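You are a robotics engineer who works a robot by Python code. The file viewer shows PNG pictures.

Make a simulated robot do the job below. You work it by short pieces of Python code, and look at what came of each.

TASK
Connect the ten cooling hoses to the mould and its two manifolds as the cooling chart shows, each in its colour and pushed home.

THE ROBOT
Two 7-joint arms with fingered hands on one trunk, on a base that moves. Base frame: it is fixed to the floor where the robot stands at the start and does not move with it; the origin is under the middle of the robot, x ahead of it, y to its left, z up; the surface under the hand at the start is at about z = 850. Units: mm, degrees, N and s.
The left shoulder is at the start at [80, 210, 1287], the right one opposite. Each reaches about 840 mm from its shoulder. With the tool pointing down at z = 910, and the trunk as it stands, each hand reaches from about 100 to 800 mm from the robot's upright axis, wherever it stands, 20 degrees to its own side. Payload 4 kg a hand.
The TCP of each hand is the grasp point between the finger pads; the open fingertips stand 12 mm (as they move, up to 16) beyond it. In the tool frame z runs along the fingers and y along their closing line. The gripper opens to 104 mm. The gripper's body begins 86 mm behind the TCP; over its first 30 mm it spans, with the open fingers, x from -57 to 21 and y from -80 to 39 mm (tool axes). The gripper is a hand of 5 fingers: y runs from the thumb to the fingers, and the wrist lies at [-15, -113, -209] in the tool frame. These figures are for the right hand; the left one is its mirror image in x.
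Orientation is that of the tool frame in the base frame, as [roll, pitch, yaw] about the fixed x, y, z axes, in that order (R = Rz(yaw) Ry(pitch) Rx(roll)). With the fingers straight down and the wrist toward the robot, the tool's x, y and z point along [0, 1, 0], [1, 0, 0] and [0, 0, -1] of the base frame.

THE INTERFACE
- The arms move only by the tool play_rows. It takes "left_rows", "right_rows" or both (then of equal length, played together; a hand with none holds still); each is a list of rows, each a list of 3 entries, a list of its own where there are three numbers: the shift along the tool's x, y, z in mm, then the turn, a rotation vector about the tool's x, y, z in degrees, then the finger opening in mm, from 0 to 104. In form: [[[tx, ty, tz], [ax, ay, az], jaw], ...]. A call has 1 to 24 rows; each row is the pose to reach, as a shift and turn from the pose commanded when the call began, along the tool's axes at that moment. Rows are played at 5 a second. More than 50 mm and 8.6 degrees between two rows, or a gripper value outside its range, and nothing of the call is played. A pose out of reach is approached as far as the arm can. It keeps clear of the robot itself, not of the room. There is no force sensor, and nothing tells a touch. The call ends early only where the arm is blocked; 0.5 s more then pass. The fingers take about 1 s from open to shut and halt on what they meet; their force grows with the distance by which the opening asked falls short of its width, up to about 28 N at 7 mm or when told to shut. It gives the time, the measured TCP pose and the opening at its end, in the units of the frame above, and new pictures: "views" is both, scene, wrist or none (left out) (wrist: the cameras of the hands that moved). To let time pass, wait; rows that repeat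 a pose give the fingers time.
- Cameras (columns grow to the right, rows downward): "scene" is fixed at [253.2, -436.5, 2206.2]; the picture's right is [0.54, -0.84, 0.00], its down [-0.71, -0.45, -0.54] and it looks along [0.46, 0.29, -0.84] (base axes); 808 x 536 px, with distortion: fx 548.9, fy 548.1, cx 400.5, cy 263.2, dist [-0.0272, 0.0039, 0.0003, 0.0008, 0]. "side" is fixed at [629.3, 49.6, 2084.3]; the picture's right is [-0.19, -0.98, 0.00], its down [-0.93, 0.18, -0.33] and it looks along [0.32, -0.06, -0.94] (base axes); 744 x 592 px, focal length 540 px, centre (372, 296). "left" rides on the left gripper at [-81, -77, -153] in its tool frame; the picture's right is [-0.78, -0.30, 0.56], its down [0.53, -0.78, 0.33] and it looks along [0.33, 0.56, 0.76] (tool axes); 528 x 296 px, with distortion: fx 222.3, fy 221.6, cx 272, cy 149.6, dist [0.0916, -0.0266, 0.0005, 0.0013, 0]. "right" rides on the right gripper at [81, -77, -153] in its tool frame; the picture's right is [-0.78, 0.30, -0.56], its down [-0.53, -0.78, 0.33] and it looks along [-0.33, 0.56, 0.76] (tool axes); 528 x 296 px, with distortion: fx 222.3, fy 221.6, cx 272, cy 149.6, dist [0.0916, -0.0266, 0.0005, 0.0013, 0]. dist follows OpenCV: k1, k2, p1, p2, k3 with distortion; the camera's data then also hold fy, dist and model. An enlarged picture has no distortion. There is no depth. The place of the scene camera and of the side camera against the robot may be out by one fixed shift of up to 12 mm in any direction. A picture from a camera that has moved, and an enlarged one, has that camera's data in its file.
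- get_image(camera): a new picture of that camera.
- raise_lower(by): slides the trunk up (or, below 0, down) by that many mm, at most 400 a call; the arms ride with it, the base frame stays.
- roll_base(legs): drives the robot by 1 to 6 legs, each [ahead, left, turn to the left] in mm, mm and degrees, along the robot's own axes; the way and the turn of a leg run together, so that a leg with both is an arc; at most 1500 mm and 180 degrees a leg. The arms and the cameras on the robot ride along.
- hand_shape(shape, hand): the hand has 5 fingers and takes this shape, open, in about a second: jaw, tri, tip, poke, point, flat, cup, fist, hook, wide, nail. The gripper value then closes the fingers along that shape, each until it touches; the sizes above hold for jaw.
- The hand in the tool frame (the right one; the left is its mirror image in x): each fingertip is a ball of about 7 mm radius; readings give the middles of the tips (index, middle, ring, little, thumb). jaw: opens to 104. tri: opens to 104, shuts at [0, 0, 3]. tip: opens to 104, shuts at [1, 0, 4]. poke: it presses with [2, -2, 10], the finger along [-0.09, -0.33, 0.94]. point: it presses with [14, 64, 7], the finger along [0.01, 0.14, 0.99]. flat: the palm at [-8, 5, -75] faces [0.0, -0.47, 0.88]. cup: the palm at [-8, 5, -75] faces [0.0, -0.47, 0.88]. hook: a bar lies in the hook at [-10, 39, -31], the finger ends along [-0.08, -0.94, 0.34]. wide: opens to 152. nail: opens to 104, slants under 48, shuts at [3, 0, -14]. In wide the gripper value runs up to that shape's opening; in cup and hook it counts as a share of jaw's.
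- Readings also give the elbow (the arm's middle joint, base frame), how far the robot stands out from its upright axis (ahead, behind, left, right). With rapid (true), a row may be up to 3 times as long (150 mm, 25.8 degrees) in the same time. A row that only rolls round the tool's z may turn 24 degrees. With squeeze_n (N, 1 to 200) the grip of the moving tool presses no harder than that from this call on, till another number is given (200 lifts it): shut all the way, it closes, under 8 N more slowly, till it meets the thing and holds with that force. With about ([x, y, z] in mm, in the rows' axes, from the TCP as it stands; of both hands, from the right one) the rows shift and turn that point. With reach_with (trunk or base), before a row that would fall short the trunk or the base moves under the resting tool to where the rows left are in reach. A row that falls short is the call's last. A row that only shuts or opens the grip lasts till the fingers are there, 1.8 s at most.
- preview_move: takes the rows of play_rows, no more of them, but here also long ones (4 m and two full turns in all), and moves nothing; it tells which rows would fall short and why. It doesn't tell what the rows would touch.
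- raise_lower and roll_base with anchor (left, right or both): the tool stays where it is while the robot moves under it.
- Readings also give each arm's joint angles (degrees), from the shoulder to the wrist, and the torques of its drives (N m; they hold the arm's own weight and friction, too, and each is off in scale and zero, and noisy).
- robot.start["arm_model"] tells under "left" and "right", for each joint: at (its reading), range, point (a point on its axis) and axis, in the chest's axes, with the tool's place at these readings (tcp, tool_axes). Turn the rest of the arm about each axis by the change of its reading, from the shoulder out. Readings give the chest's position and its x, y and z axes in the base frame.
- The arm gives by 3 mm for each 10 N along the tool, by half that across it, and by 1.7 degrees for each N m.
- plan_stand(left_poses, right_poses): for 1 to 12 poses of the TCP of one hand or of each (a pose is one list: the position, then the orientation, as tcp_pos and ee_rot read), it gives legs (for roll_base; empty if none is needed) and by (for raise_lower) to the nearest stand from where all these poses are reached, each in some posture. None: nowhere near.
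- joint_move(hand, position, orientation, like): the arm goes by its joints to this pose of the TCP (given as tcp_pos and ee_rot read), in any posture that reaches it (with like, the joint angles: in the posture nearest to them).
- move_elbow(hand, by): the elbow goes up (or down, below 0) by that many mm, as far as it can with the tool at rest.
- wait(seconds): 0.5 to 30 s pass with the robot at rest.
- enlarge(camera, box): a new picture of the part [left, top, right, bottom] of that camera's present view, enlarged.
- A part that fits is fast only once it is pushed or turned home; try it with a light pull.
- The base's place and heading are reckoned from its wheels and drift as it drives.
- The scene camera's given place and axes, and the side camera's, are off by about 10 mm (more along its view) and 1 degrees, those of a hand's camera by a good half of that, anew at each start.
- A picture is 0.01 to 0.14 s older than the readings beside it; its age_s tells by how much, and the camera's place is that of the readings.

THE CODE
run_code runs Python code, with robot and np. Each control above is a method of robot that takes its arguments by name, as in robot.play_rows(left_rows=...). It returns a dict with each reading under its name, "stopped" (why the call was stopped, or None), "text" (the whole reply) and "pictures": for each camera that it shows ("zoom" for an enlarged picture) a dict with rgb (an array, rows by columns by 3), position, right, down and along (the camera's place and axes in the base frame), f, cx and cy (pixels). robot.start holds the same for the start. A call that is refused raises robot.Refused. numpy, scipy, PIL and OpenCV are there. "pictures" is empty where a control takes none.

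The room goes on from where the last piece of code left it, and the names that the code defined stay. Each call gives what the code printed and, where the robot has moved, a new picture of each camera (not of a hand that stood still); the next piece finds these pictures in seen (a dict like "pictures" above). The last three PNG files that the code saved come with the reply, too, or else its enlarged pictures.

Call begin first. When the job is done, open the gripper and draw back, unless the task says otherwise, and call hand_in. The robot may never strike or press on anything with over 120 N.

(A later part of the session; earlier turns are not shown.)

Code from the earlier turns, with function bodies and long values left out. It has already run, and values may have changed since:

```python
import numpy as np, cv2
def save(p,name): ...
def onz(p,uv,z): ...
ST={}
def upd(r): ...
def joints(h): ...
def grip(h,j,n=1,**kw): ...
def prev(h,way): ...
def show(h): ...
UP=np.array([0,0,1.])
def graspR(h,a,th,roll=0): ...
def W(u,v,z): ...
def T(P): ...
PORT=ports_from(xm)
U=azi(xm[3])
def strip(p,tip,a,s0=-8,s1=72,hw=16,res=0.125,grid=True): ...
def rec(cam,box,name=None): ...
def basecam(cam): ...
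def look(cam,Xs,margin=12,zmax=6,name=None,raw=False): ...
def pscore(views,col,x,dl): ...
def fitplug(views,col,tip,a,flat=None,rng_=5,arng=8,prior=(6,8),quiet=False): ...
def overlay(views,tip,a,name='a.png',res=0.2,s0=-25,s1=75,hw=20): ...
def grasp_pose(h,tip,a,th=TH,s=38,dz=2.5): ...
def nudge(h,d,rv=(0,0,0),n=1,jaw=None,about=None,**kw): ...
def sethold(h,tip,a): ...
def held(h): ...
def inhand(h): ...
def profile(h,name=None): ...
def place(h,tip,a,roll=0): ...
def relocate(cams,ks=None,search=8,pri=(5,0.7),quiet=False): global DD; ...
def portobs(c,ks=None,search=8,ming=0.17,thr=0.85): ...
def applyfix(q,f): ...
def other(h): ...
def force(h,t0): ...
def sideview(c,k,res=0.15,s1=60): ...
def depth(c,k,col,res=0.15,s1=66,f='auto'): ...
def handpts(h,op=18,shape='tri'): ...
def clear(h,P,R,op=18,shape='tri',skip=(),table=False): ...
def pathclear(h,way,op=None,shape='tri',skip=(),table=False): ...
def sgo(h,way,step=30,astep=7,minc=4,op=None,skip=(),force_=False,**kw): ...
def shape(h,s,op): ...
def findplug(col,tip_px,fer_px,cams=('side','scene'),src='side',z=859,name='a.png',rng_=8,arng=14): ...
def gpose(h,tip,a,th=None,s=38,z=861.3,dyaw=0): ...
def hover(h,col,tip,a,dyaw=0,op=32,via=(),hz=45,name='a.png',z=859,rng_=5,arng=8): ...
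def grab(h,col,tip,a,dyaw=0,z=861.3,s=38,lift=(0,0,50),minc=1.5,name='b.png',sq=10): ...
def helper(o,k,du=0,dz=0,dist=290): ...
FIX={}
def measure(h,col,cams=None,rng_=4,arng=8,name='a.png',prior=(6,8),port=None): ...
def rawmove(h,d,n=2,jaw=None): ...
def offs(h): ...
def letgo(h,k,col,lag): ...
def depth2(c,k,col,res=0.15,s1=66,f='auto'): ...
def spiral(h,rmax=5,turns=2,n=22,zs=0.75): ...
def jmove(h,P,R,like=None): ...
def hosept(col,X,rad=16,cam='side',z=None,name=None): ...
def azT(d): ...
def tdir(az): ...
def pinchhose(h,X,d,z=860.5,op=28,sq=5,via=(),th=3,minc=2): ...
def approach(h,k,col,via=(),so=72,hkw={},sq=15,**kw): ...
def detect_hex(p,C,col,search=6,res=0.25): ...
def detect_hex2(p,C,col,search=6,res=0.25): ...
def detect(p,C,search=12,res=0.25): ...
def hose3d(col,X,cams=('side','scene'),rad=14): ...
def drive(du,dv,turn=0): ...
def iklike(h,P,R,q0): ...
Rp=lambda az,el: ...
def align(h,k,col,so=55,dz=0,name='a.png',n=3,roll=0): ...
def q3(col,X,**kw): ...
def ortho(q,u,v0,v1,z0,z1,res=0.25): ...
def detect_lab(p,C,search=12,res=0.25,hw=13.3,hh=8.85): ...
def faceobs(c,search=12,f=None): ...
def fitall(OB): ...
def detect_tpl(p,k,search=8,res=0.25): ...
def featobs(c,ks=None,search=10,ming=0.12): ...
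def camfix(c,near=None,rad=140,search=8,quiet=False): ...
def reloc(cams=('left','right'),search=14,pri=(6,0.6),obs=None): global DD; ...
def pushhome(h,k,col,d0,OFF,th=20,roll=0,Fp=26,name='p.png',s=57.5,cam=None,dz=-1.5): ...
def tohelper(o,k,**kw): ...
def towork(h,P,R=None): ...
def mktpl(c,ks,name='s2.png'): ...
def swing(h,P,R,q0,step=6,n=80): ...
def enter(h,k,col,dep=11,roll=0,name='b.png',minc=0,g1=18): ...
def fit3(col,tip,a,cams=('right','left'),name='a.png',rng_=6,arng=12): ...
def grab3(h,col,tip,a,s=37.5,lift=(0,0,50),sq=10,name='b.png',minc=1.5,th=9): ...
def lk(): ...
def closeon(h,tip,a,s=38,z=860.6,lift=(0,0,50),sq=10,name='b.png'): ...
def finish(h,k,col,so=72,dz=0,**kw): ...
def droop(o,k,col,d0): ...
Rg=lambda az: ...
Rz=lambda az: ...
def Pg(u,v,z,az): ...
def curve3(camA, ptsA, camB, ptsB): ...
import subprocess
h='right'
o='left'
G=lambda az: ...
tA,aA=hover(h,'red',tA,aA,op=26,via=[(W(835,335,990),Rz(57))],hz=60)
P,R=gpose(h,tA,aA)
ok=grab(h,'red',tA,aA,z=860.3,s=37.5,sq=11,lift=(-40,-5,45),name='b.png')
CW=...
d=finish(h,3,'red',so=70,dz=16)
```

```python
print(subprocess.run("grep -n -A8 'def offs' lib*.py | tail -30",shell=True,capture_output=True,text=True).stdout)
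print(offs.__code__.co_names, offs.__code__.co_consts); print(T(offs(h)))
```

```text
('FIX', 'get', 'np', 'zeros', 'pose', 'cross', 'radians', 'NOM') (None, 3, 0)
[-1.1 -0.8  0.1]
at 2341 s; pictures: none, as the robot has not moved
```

```python
d=pushhome(h,3,'red',14.3,offs(h),dz=0.8); print(d); show(h)
```

```text
droop 1.8
  pinch err [-2.5  1.2 -0.1] w 7.1 [[0.3, 9.8, 3.2], [-0.3, -11.4, 2.2]] [ 0.4  1.8 -0.2]
     ('push', [14.8, -0.1, 0.0], [3.5, -0.5, 0.9], [28.0, 3.0, 1.0], 15.6)
   [[0.3, 9.8, 3.2], [-2.2, -10.3, 2.1]]
  DEPTH 3 16.4 15.9
16.449999999999896
right [1033.3   27.3 1060.8] [-179.8  -20.2  -18.5] w 23.9 q [ -66.2   52.6   49.3   85.7  -82.7 -100.    90.1] elb [734.4, 244.6, 1097.0]
at 2351 s; pictures: scene, right, side, p.png
```

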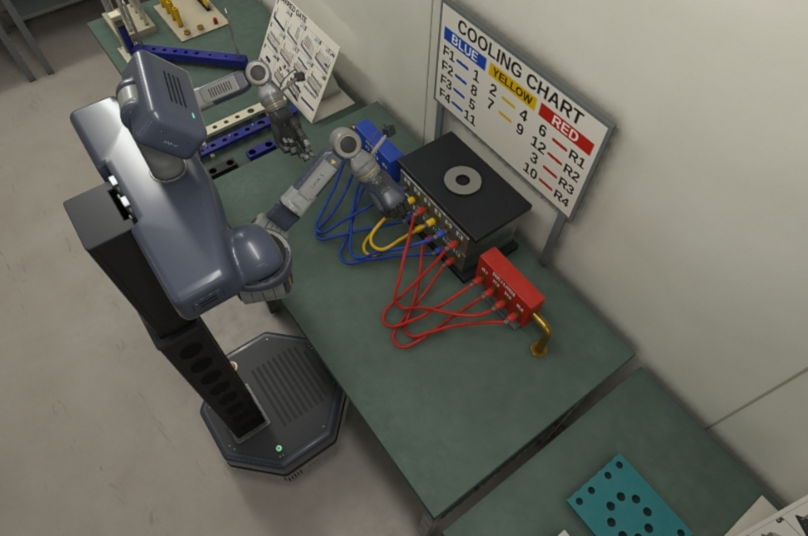

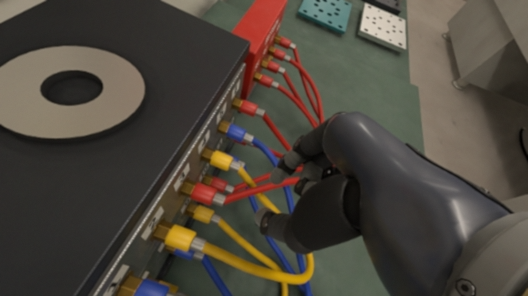

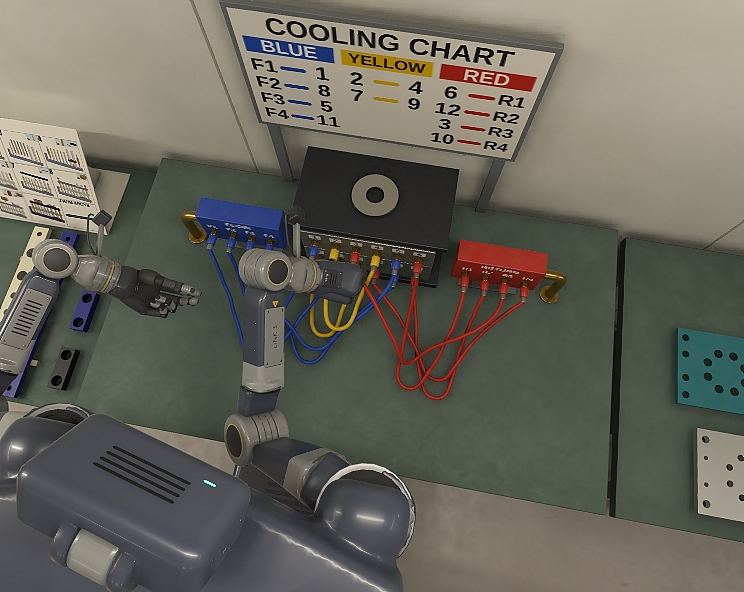

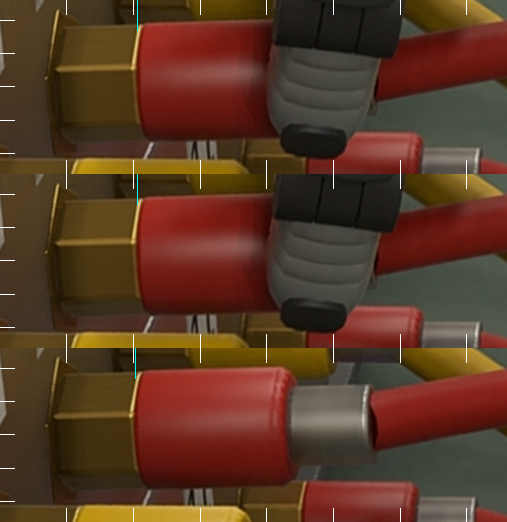

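```python
sgo(h,[(W(870,380,1090),Rz(10))]); shape(h,'tri',27)
sgo(h,[(W(800,200,1090),Rz(70))]); show(h)
COL={1:'blue',2:'yellow',3:'red',4:'yellow',5:'blue',6:'red',7:'yellow',8:'blue',9:'yellow',10:'red',11:'blue',12:'red','F1':'blue','F2':'blue','F3':'blue','F4':'blue','R1':'red','R2':'red','R3':'red','R4':'red'}
def audit(cam,ks,name):
    ims=[]
    for kk in ks:
        try:
            d,im=depth2(cam,kk,COL[kk]); im=im.copy(); cv2.putText(im,'%s %.1f'%(kk,d),(380,165),cv2.FONT_HERSHEY_SIMPLEX,0.7,(255,255,255),2); ims.append(im); print(kk,round(float(d),1),end='; ')
        except Exception as e: print(kk,'ERR',repr(e)[:80])
    if len(ims)%2: ims.append(ims[0]*0)
    save(np.vstack([np.hstack(ims[i:i+2]) for i in range(0,len(ims),2)]),name); print()
Ph,Rh=helper(o,2,dz=105,dist=260); sgo(o,[(Ph,Rh)])
audit(o,[1,2,3,7,8,9],'a.png')
Ph,Rh=helper(o,5,dz=130,dist=230); sgo(o,[(Ph,Rh)])
audit(o,[4,5,6,10,11,12],'b.png')
```

```text
right [ 817.1 -102.8 1092. ] [179.9  -8.9  51.8] w 27.3 q [ -36.5   62.2   77.   139.8  -38.4 -112.2  -56.3] elb [837.3, 163.7, 1146.7]
1 15.6; 2 16.0; 3 16.0; 7 15.1; 8 15.7; 9 15.5; 
4 15.9; 5 15.8; 6 15.9; 10 15.2; 11 15.5; 12 15.6;
at 2362 s; pictures: scene, right, left, side, a.png, b.png
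```

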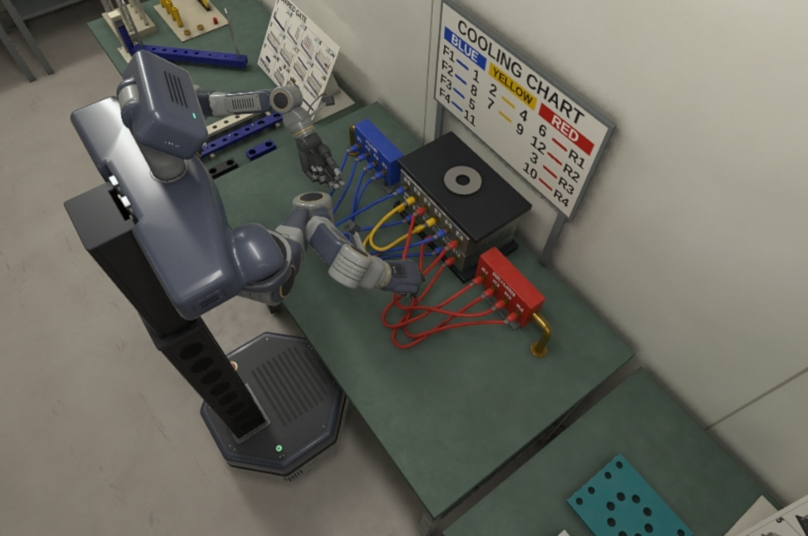

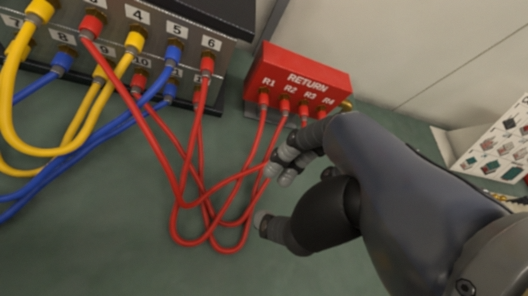

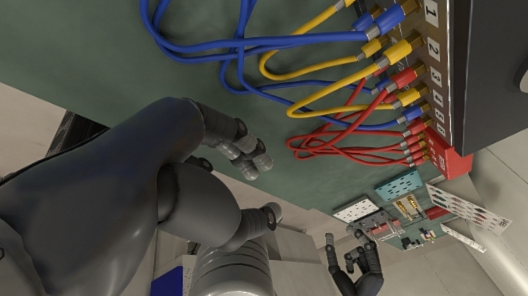

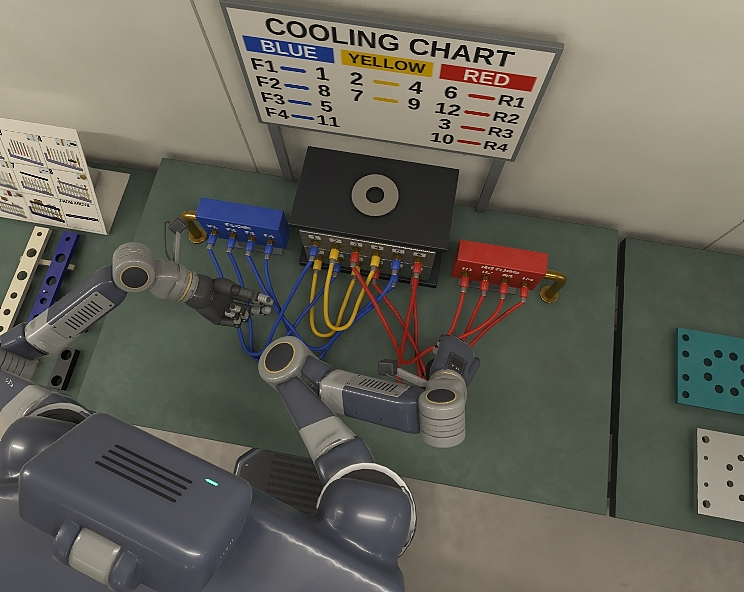

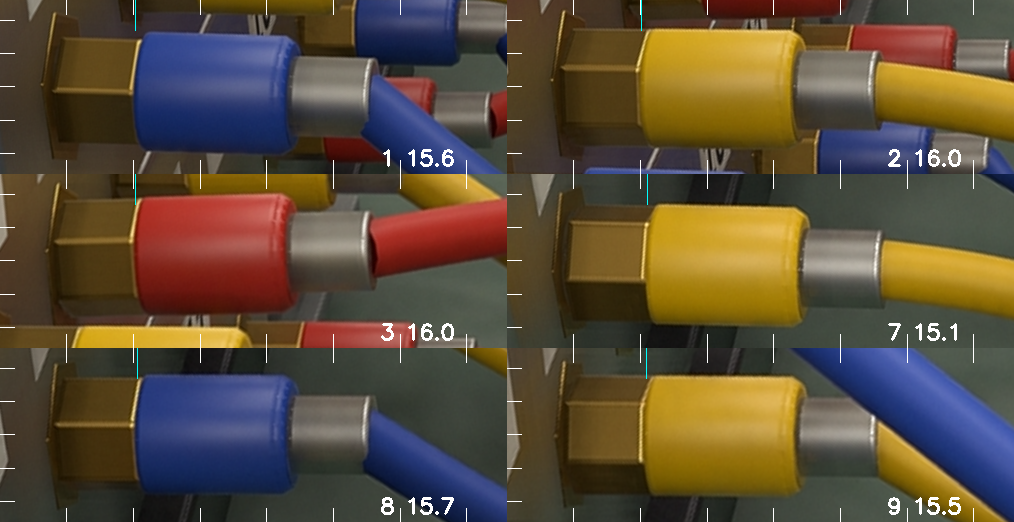

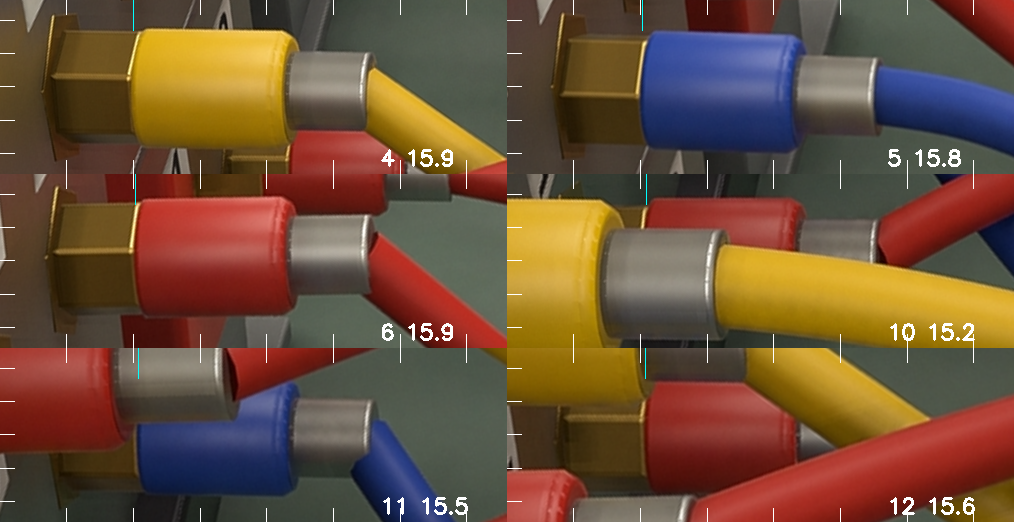

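```python
Ph,Rh=helper(o,7,du=28,dz=125,dist=200); print(clear(o,Ph,Rh)); sgo(o,[(Ph,Rh)])
audit(o,[7,8,9,10,11,12],'a.png')
Ph,Rh=helper(o,10,du=28,dz=165,dist=150); print(clear(o,Ph,Rh)); sgo(o,[(Ph,Rh)])
audit(o,[7,8,9,10,11,12],'b.png')
```

```text
(151.4, 'F1')
7 14.8; 8 15.7; 9 15.5; 10 9.6; 11 8.6; 12 15.4; 
(159.0, 1)
7 36.3; 8 10.4; 9 15.5; 10 15.4; 11 14.9; 12 10.2;
at 2365 s; pictures: scene, left, side, a.png, b.png
```

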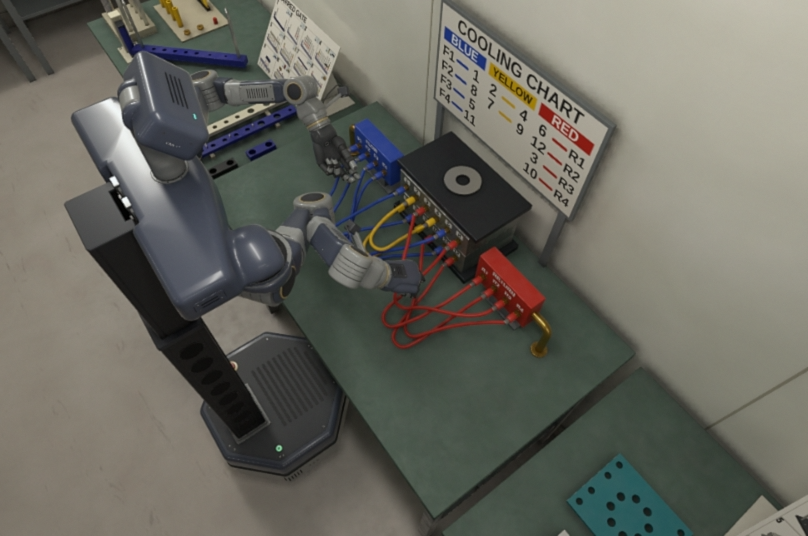

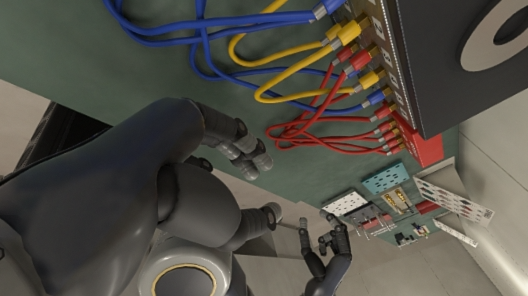

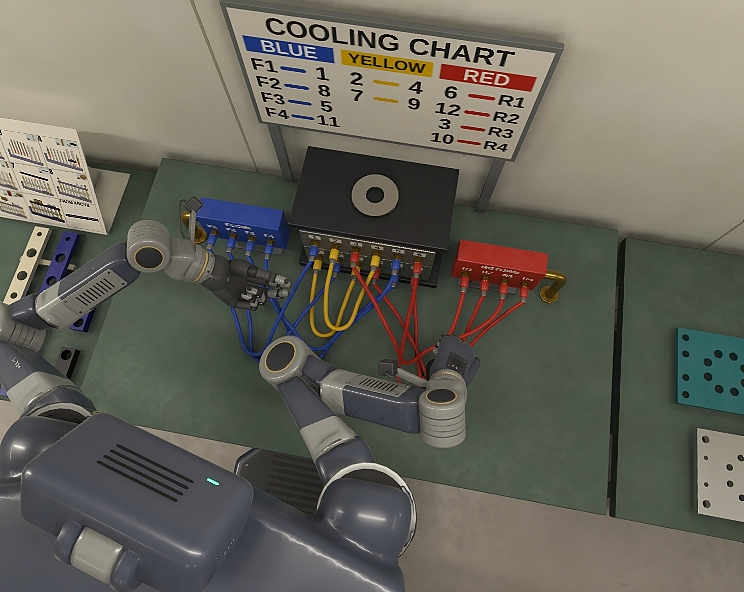

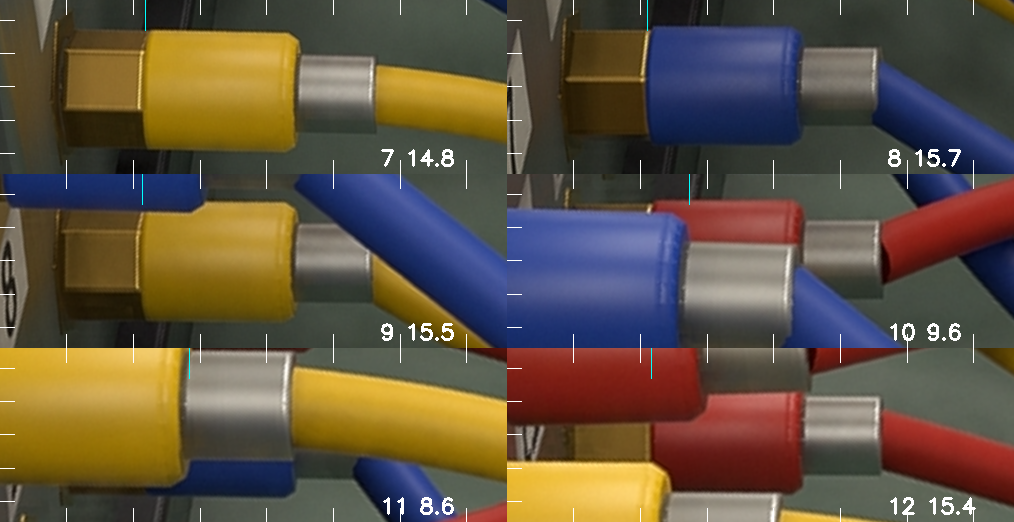

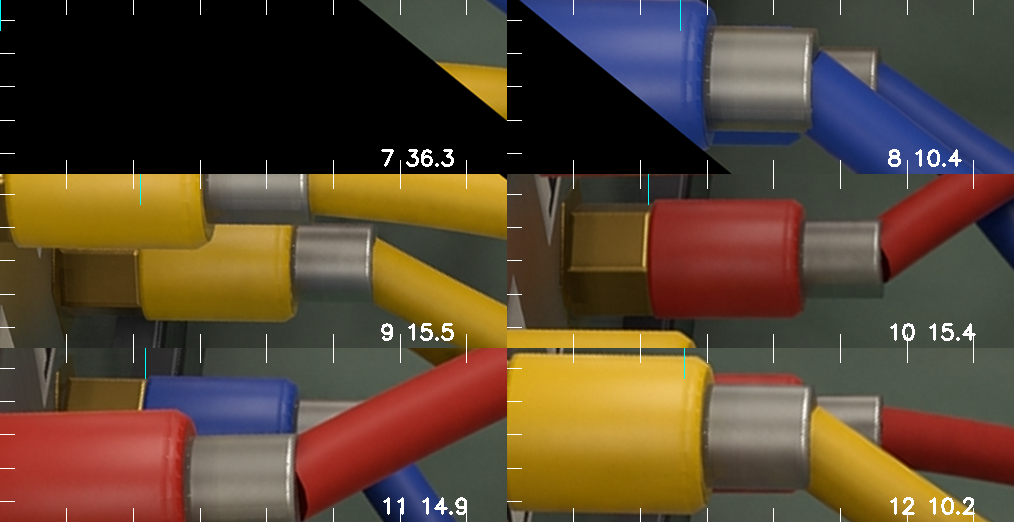

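```python
print(T(PORT[7]),T(PORT[8]))
Ph,Rh=helper(o,7,du=36,dz=110,dist=135); print(clear(o,Ph,Rh),T(Ph)); sgo(o,[(Ph,Rh)])
print('cam',T(basecam(o)['position']))
ims=[]
for kk in (7,8,9):
    f=camfix(o,PORT[kk],rad=150,quiet=True)
    q=applyfix(look(o,[PORT[kk]+U*6,PORT[kk]-U*22],margin=6),f)
    ims.append(strip(q,PORT[kk],U,-6,24,13,0.06))
save(np.hstack(ims),'a.png')
audit(o,[7,8,9,1],'b.png')
```

```text
[1039.5  491.4  914.4] [1039.5  445.4  914.4]
(133.7, 'F2') [ 886.   626.4 1095. ]
cam [ 969.4  768.5 1184.1]
7 14.8; 8 15.6; 9 6.6; 1 15.4;
at 2367 s; pictures: scene, left, side, a.png, b.png
```

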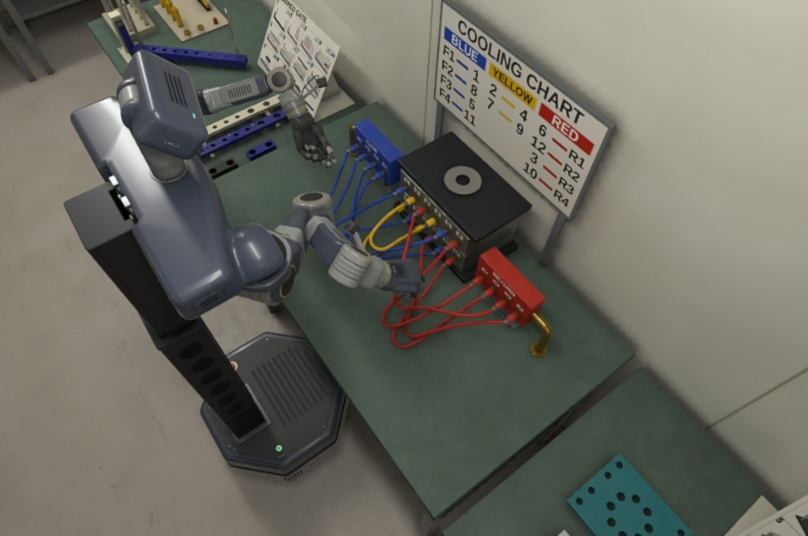

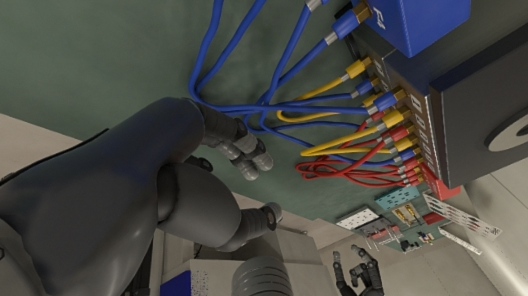

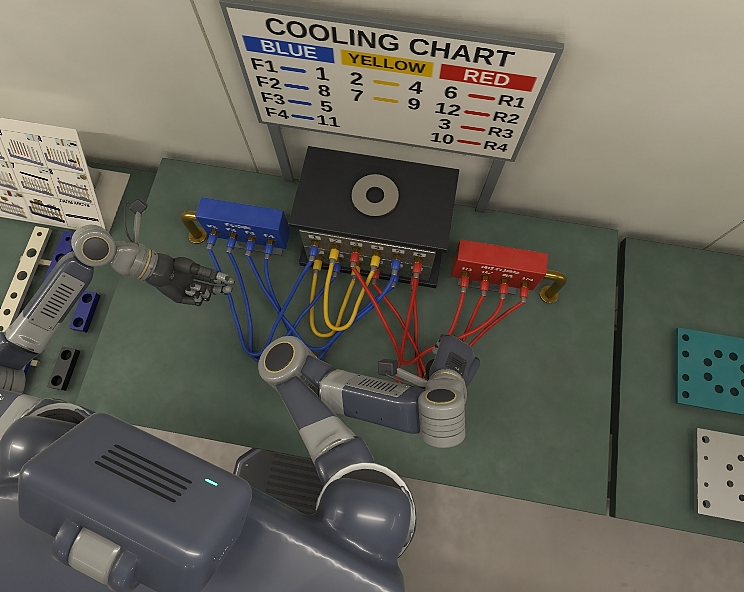

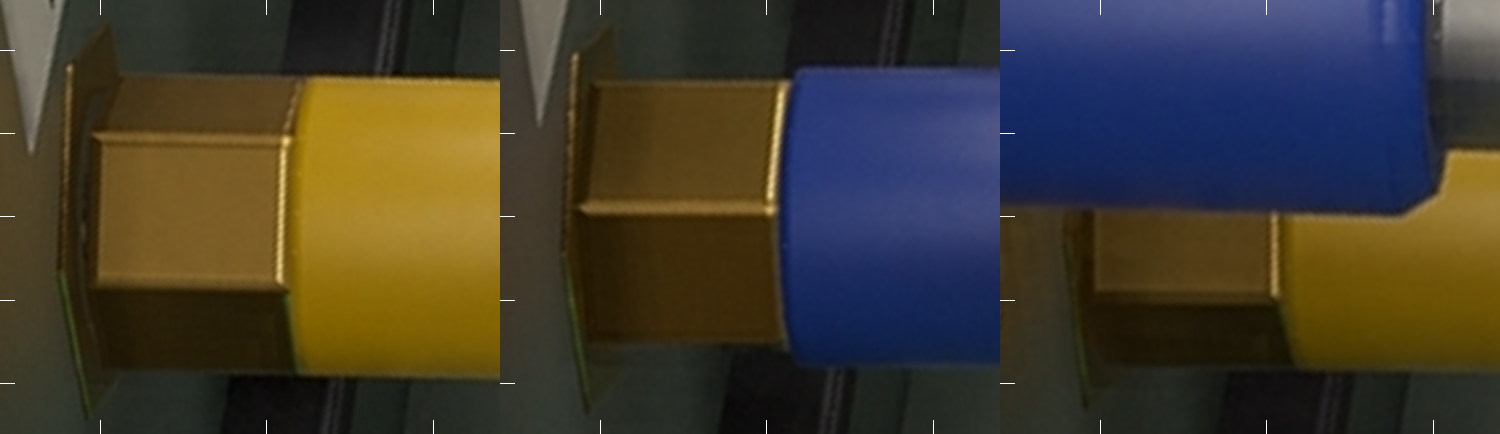

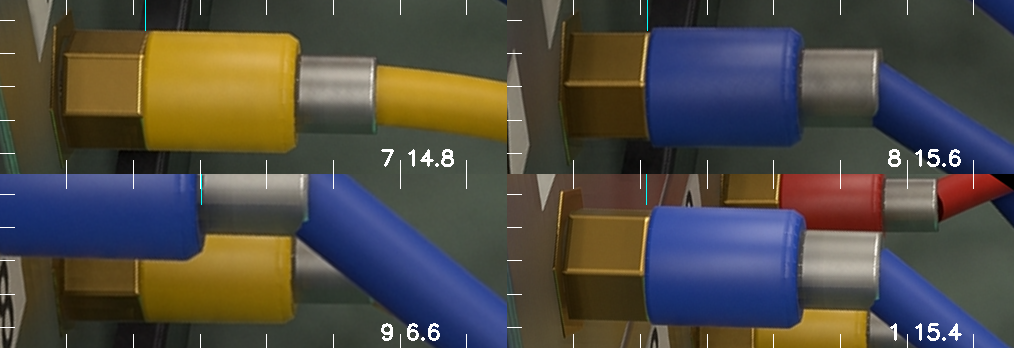

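```python
sgo(o,[(W(850,720,1090),None)])
sgo(h,[(W(800,120,1070),Rz(60))])
zs=rec('side',[225,215,395,375],'a.png'); zc=rec('scene',[300,150,460,290],'b.png')
print(type(zs), None if zs is None else list(zs.keys()) if isinstance(zs,dict) else '')
print(subprocess.run("grep -n -B0 -A16 'def handpts' lib*.py | tail -40",shell=True,capture_output=True,text=True).stdout)
print(ST['right_fingertips'])
```

```text
<class 'dict'> ['position', 'right', 'down', 'along', 'f', 'cx', 'cy', 'age_s', 'rgb', 'cam']
lib4.py:2:def handpts(h,op=18,shape='tri'):
lib4.py-3-    e=(op-18)/2
lib4.py-4-    S=[(0,-16-e,3,8),(0,-22-e,-6,8),(0,-27-e,-15,9),(0,-31-e*.7,-31,10),(0,-35-e*.5,-48,12),(0,-30,-65,16),(0,-25,-80,22),
lib4.py-5-       (9,16+e,4,8),(9,25+e,-5,8),(9,29+e,-17,8),(9,32+e*.8,-29,8),(8,33+e*.4,-50,9),(8,33,-70,12),
lib4.py-6-       (-25,-7,-55,9),(-36,-8,-61,9),(-27,15,-45,10),(-42,15,-52,10),(-27,30,-55,11),(-45,28,-65,11),
lib4.py-7-       (0,12,-90,24),(-34,12,-90,24),(-15,-35,-115,38),(-15,-72,-153,42),(-15,-113,-209,55),(86,-86,-166,22),(60,-82,-162,10),(40,-80,-160,10)]
lib4.py-8-    if shape=='tri': S+=[(-9,16+e,4,8),(-9,29+e,-6,8),(-9,36+e,-19,8),(-10,43+e*.8,-32,8),(-10,40+e*.4,-52,9),(-10,38,-72,11)]
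lib4.py-9-    else: S+=[(-9,-4,-46,8),(-9,10,-38,9),(-10,30,-40,10)]
lib4.py-10-    S=np.array(S,float)
lib4.py-11-    if h=='left': S[:,0]*=-1
lib4.py-12-    return S
lib4.py-13-BOX={'mould':((1041,229,850),(1250,524,1040)),'top':((1043,206,1037),(1250,547,1058)),'base':((1032,206,850),(1260,547,870)),'ring':((1098,330,1058),(1192,422,1068)),
lib4.py-14-     'R':((1040,-8,920),(1090,181,1026)),'Rstand':((1035,35,850),(1095,140,920)),'Rpipe':((1050,-80,850),(1080,-8,990)),
lib4.py-15-     'F':((1040,572,920),(1090,761,1026)),'Fstand':((1035,612,850),(1095,718,920)),'Fpipe':((1050,761,850),(1080,833,990)),
lib4.py-16-     'sign':((1240,20,1100),(1290,740,1500)),'wall':((1280,-900,0),(1400,1500,2500))}
lib4.py-17-def clear(h,P,R,op=18,shape='tri',skip=(),table=False):
lib4.py-18-    S=handpts(h,op,shape); X=np.array([T(x) for x in P+S[:,:3]@R.T]); r=S[:,3]; out={}

[[8.2, 21.1, 4.1], [-8.6, 21.7, 4.0], [-25.1, -6.7, -55.9], [-35.1, -7.9, -61.5], [-0.7, -21.7, 2.7]]
at 2369 s; pictures: scene, right, left, side, a.png, b.png
```

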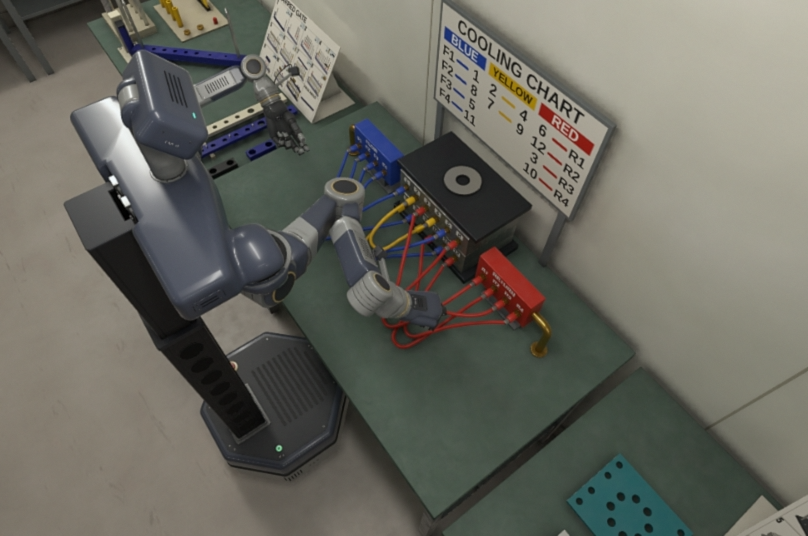

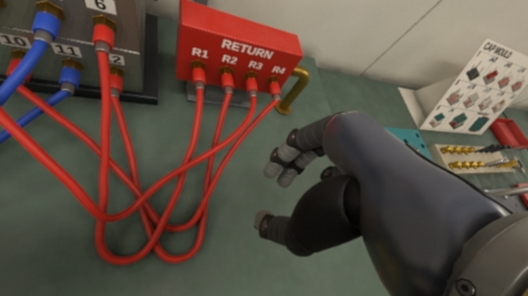

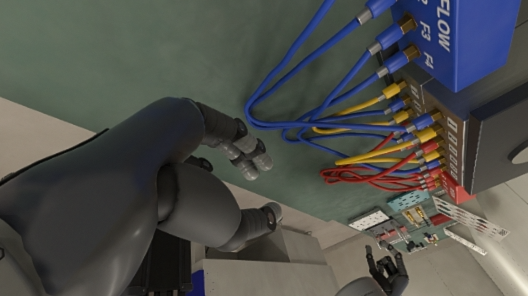

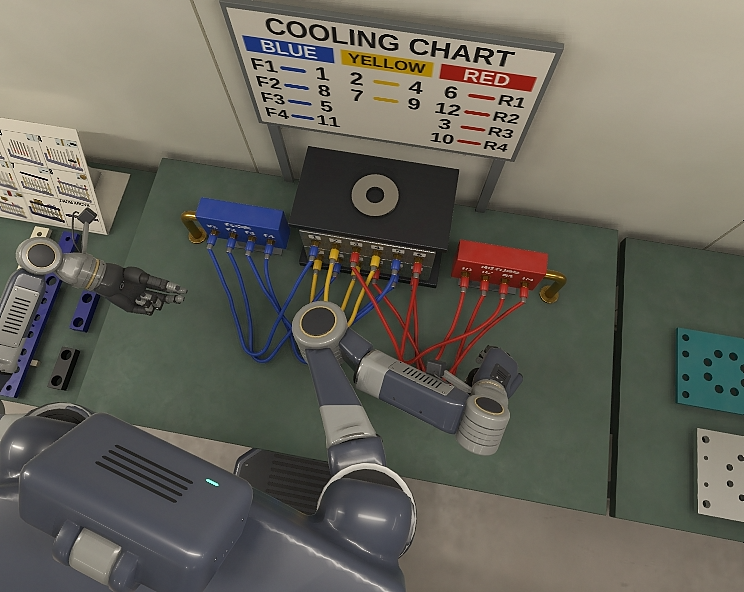

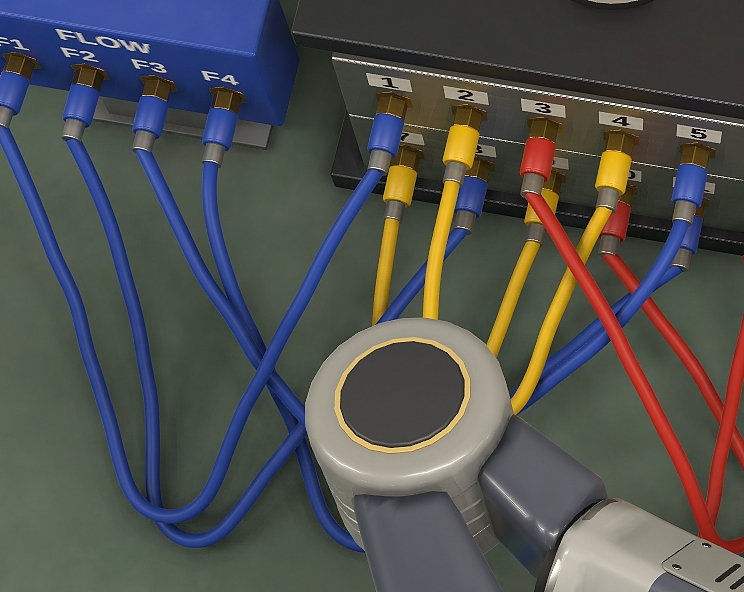

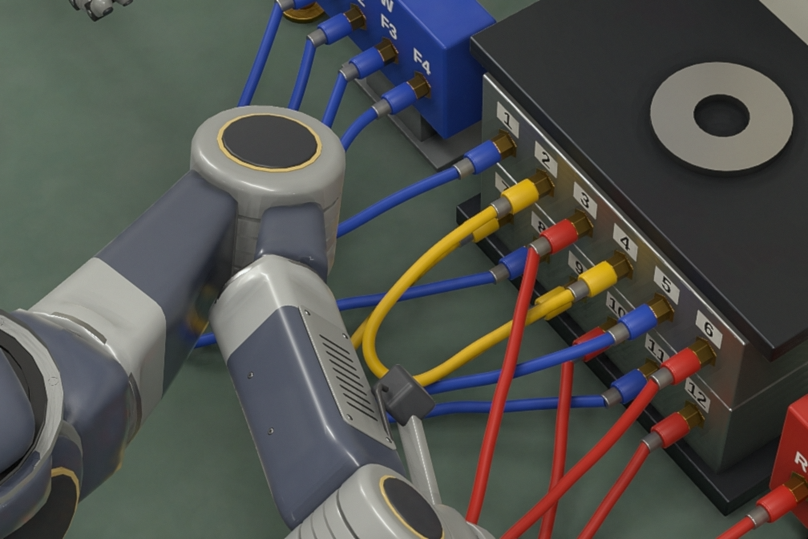

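```python
sgo(h,[(W(800,170,1000),Rz(90))]); upd(robot.move_elbow(hand=h,by=-150)); show(h)
zs=rec('side',[225,215,395,375],'a.png'); zc=rec('scene',[300,150,460,290],'b.png')
```

```text
right [ 808.6 -131.6  999.3] [-180.    -8.5   71.3] w 27.3 q [ -25.3   18.    77.2  125.8   17.6 -111.8  -42. ] elb [679.1, 95.7, 1003.0]
at 2372 s; pictures: scene, right, side, a.png, b.png
```

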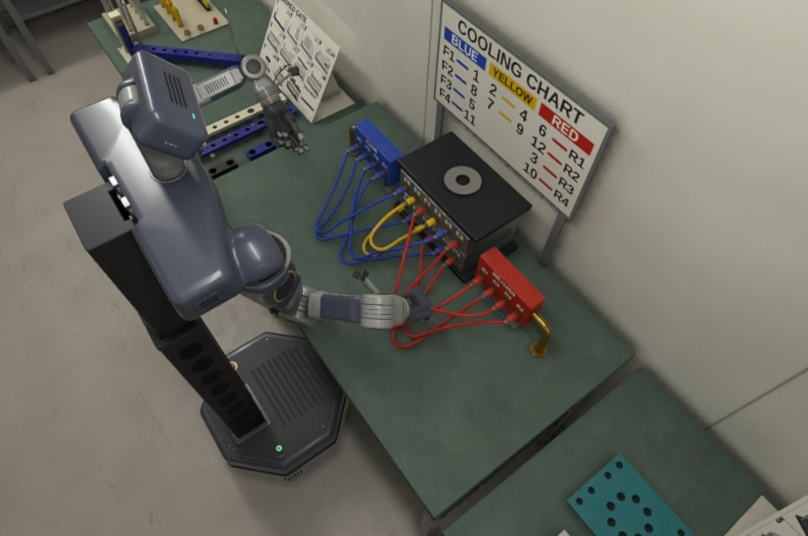

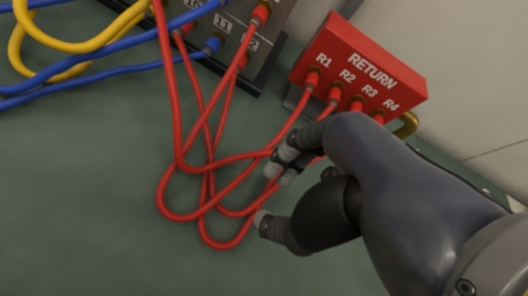

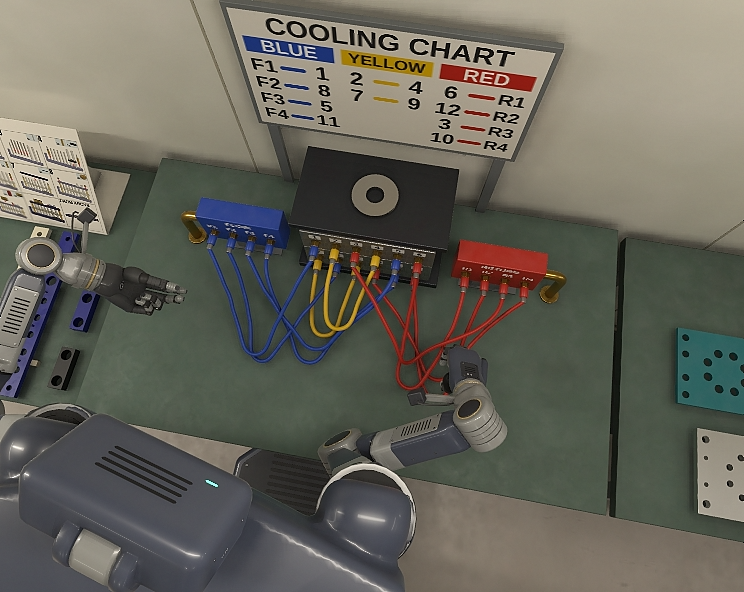

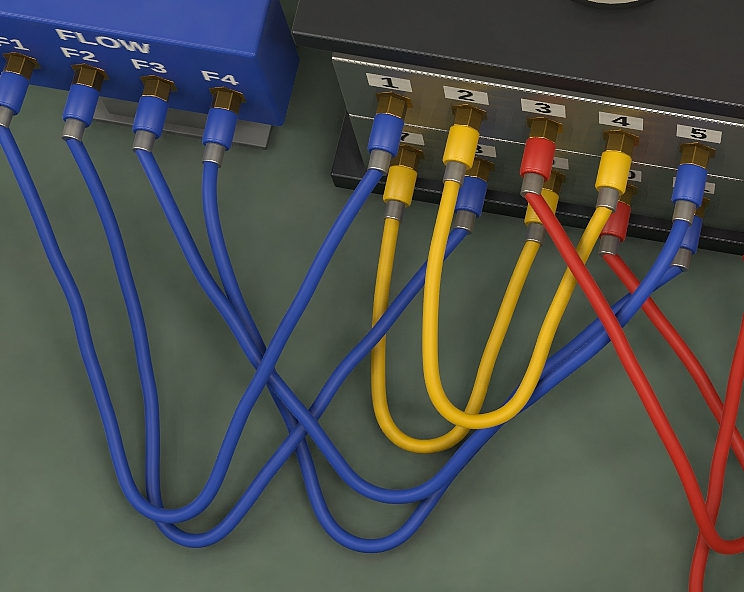

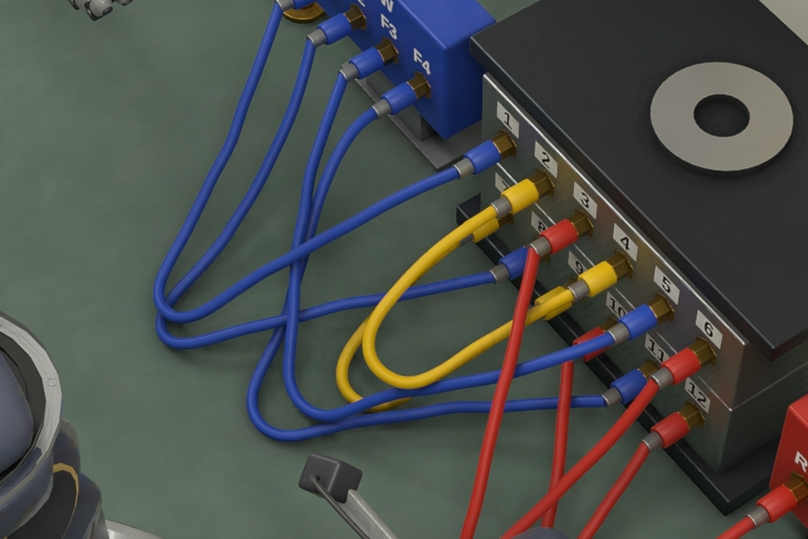

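```python
def c3(pa,pb):
    pl=np.vstack([np.linspace(pb[i],pb[i+1],12) for i in range(len(pb)-1)]); out=[]
    zz=np.arange(852,1005,1.5); Y=np.array([[onz(zc,q,z) for q in pl] for z in zz])
    for p in pa:
        X=np.array([onz(zs,p,z) for z in zz]); e=np.linalg.norm(Y-X[:,None],axis=2).min(1); i=e.argmin(); out.append(T(X[i]))
    out=np.array(out); return np.vstack([np.linspace(out[i],out[i+1],6) for i in range(len(out)-1)]),out
HS={}
for nm,pa,pb in (
 ('1',[(375,172),(345,222),(305,295),(265,370),(232,440),(205,500)],[(462,170),(420,187),(360,218),(300,252),(245,283),(200,312)]),
 ('2',[(452,182),(438,240),(430,310),(432,375),(450,412),(480,422),(515,405)],[(497,211),(450,242),(405,282),(375,322),(370,355),(390,378),(420,382),(450,365)]),
 ('8',[(460,232),(420,285),(380,330),(335,385),(295,440)],[(497,275),(440,287),(380,298),(310,314),(250,328)]),
 ('F4',[(211,165),(213,225),(232,290),(262,355)],[(378,110),(350,137),(325,185),(308,240),(295,290)]),
 ('F3',[(143,150),(170,210),(205,275),(255,355),(310,430),(360,485)],[(345,75),(325,130),(307,195),(295,270),(290,350),(298,400)])):
    HS[nm],pts=c3(pa,pb); print(nm,pts.round().tolist())
HS['7']=np.vstack([np.linspace((993,491,914),(945,491,908),6),np.linspace((945,491,908),(870,478,862),8)])
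def evalp(hh,th,roll,back=0):
    R=graspR(hh,U,th,roll); P=PORT[7]+U*(15-57.5)-R[:,2]*(3+back)
    S=handpts(hh,22,'tip'); X=np.array([T(x) for x in P+S[:,:3]@R.T]); r=S[:,3]
    out={n:round(float((np.linalg.norm(X[:,None]-Hs[None],axis=2)-r[:,None]-5).min())) for n,Hs in HS.items() if n!='7'}
    return clear(hh,P,R,22,'tip',skip=(7,),table=True),out
for hh in ('right','left'):
    for th in (30,40,50,60):
        for roll in ((-40,-25,-10,0) if hh=='right' else (15,30,45,60,80)):
            print(hh,th,roll,*evalp(hh,th,roll))
```

```text
1 [[995.0, 485.0, 1004.0], [962.0, 495.0, 1004.0], [914.0, 508.0, 1004.0], [866.0, 521.0, 1002.0], [828.0, 534.0, 982.0], [794.0, 545.0, 966.0]]
2 [[997.0, 439.0, 1004.0], [960.0, 440.0, 1004.0], [917.0, 436.0, 1004.0], [914.0, 443.0, 885.0], [882.0, 423.0, 922.0], [868.0, 399.0, 963.0], [872.0, 377.0, 999.0]]
8 [[978.0, 432.0, 975.0], [945.0, 451.0, 962.0], [916.0, 470.0, 952.0], [880.0, 490.0, 946.0], [844.0, 507.0, 942.0]]
F4 [[983.0, 580.0, 1004.0], [946.0, 570.0, 1004.0], [909.0, 550.0, 1004.0], [874.0, 524.0, 1004.0]]
F3 [[985.0, 622.0, 1004.0], [951.0, 597.0, 1004.0], [916.0, 567.0, 1004.0], [874.0, 528.0, 1004.0], [836.0, 487.0, 1004.0], [810.0, 453.0, 1004.0]]
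right 30 -40 (15.5, 1) {'1': 5, '2': 40, '8': 10, 'F4': 0, 'F3': -4}
right 30 -25 (15.5, 1) {'1': -9, '2': 28, '8': -1, 'F4': -24, 'F3': -22}
right 30 -10 (9.8, 8) {'1': -20, '2': 17, '8': -11, 'F4': -29, 'F3': -18}
right 30 0 (5.3, 8) {'1': -21, '2': 11, '8': -11, 'F4': -14, 'F3': -8}
right 40 -40 (21.6, 8) {'1': 6, '2': 31, '8': -1, 'F4': 10, 'F3': 7}
right 40 -25 (17.1, 8) {'1': -8, '2': 22, '8': -8, 'F4': -11, 'F3': -12}
right 40 -10 (10.5, 8) {'1': -10, '2': 14, '8': -9, 'F4': -25, 'F3': -21}
right 40 0 (5.9, 8) {'1': -24, '2': 8, '8': -15, 'F4': -22, 'F3': -20}
right 50 -40 (22.8, 8) {'1': 10, '2': 20, '8': -5, 'F4': 20, 'F3': 20}
right 50 -25 (17.9, 8) {'1': 1, '2': 14, '8': -13, 'F4': 3, 'F3': 3}
right 50 -10 (11.0, 8) {'1': -4, '2': 10, '8': -21, 'F4': -11, 'F3': -10}
right 50 0 (6.5, 8) {'1': -15, '2': 9, '8': -26, 'F4': -16, 'F3': -17}
right 60 -40 (8.0, 'table') {'1': 17, '2': 11, '8': -11, 'F4': 28, 'F3': 32}
right 60 -25 (18.7, 8) {'1': 14, '2': 10, '8': -13, 'F4': 20, 'F3': 19}
right 60 -10 (11.4, 8) {'1': 4, '2': 6, '8': -13, 'F4': 7, 'F3': 7}
right 60 0 (7.1, 8) {'1': -9, '2': 6, '8': -16, 'F4': 1, 'F3': -1}
left 30 15 (12.7, 8) {'1': -18, '2': 4, '8': 11, 'F4': 15, 'F3': 21}
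left 30 30 (15.4, 8) {'1': -32, '2': 30, '8': 24, 'F4': 1, 'F3': 7}
left 30 45 (19.0, 1) {'1': -15, '2': 49, '8': 32, 'F4': -21, 'F3': -12}
left 30 60 (23.7, 8) {'1': 8, '2': 62, '8': 39, 'F4': -31, 'F3': -24}
left 30 80 (27.7, 'mould') {'1': 38, '2': 66, '8': 48, 'F4': -1, 'F3': -12}
left 40 15 (12.7, 8) {'1': -13, '2': 1, '8': 6, 'F4': 15, 'F3': 17}
left 40 30 (15.4, 8) {'1': -35, '2': 23, '8': 14, 'F4': -4, 'F3': 1}
left 40 45 (19.2, 8) {'1': -27, '2': 46, '8': 22, 'F4': -21, 'F3': -14}
left 40 60 (23.7, 8) {'1': -5, '2': 57, '8': 29, 'F4': -24, 'F3': -20}
left 40 80 (28.5, 'mould') {'1': 22, '2': 54, '8': 38, 'F4': -3, 'F3': -12}
left 50 15 (12.7, 8) {'1': -2, '2': -1, '8': -7, 'F4': 14, 'F3': 6}
left 50 30 (15.4, 8) {'1': -19, '2': 17, '8': -3, 'F4': -2, 'F3': -6}
left 50 45 (19.2, 8) {'1': -25, '2': 35, '8': 3, 'F4': -14, 'F3': -19}
left 50 60 (23.7, 8) {'1': -24, '2': 46, '8': 10, 'F4': -26, 'F3': -28}
left 50 80 (26.7, 'table') {'1': -3, '2': 43, '8': 19, 'F4': -9, 'F3': -15}
left 60 15 (12.7, 8) {'1': 13, '2': 1, '8': -19, 'F4': 23, 'F3': -4}
left 60 30 (15.4, 8) {'1': 0, '2': 13, '8': -19, 'F4': 10, 'F3': -17}
left 60 45 (19.2, 8) {'1': -10, '2': 26, '8': -16, 'F4': -4, 'F3': -31}
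left 60 60 (23.7, 8) {'1': -31, '2': 35, '8': -10, 'F4': -23, 'F3': -40}
left 60 80 (24.8, 'table') {'1': -29, '2': 31, '8': -1, 'F4': -19, 'F3': -22}
at 2372 s; pictures: none, as the robot has not moved
```

```python
for nm,zq in (('side',zs),('scene',zc)):
    b=basecam(nm); print(nm,np.round(np.array(zq['position'])-b['position'],1),np.round(np.array(zq['along'])-b['along'],3))
    for kk in ('position','right','down','along'): zq[kk]=b[kk]
print(T(onz(zs,(377,170),994.4)),T(onz(zc,(461,171),994.4)),T(onz(zs,(211,163),959.4)),T(onz(zc,(377,111),959.4)))
def c3(pa,pb):
    pl=np.vstack([np.linspace(pb[i],pb[i+1],12) for i in range(len(pb)-1)]); out=[]
    zz=np.arange(852,1005,1.5); Y=np.array([[onz(zc,q,z) for q in pl] for z in zz])
    for p in pa:
        X=np.array([onz(zs,p,z) for z in zz]); e=np.linalg.norm(Y-X[:,None],axis=2).min(1); i=e.argmin(); out.append(T(X[i]))
    out=np.array(out); return np.vstack([np.linspace(out[i],out[i+1],6) for i in range(len(out)-1)]),out
for nm,pa,pb in (
 ('1',[(375,172),(345,222),(305,295),(265,370),(232,440),(205,500)],[(462,170),(420,187),(360,218),(300,252),(245,283),(200,312)]),
 ('2',[(452,182),(438,240),(430,310),(432,375),(450,412),(480,422),(515,405)],[(497,211),(450,242),(405,282),(375,322),(370,355),(390,378),(420,382),(450,365)]),
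 ('8',[(460,232),(420,285),(380,330),(335,385),(295,440)],[(497,275),(440,287),(380,298),(310,314),(250,328)]),
 ('F4',[(211,165),(213,225),(232,290),(262,355)],[(378,110),(350,137),(325,185),(308,240),(295,290)]),
 ('F3',[(143,150),(170,210),(205,275),(255,355),(310,430),(360,485)],[(345,75),(325,130),(307,195),(295,270),(290,350),(298,400)])):
    HS[nm],pts=c3(pa,pb); print(nm,pts.round().tolist())
```

```text
side [-6.1  5.3 -3.9] [ 0. -0.  0.]
scene [-21.6   1.1  16.2] [0. 0. 0.]
[994.1 491.7 994.4] [996.3 490.  994.4] [993.8 599.7 959.4] [995.7 599.  959.4]
1 [[994.0, 493.0, 992.0], [964.0, 507.0, 978.0], [923.0, 525.0, 954.0], [880.0, 545.0, 924.0], [839.0, 559.0, 902.0], [804.0, 572.0, 880.0]]
2 [[996.0, 447.0, 992.0], [961.0, 449.0, 982.0], [920.0, 446.0, 975.0], [887.0, 439.0, 957.0], [869.0, 425.0, 945.0], [864.0, 405.0, 957.0], [882.0, 389.0, 940.0]]
8 [[993.0, 447.0, 915.0], [955.0, 465.0, 910.0], [924.0, 485.0, 903.0], [887.0, 507.0, 892.0], [850.0, 524.0, 886.0]]
F4 [[994.0, 601.0, 956.0], [960.0, 593.0, 944.0], [927.0, 577.0, 924.0], [894.0, 553.0, 906.0]]
F3 [[994.0, 642.0, 962.0], [965.0, 622.0, 944.0], [931.0, 593.0, 932.0], [892.0, 556.0, 910.0], [856.0, 516.0, 891.0], [836.0, 484.0, 852.0]]
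at 2372 s; pictures: none, as the robot has not moved
```

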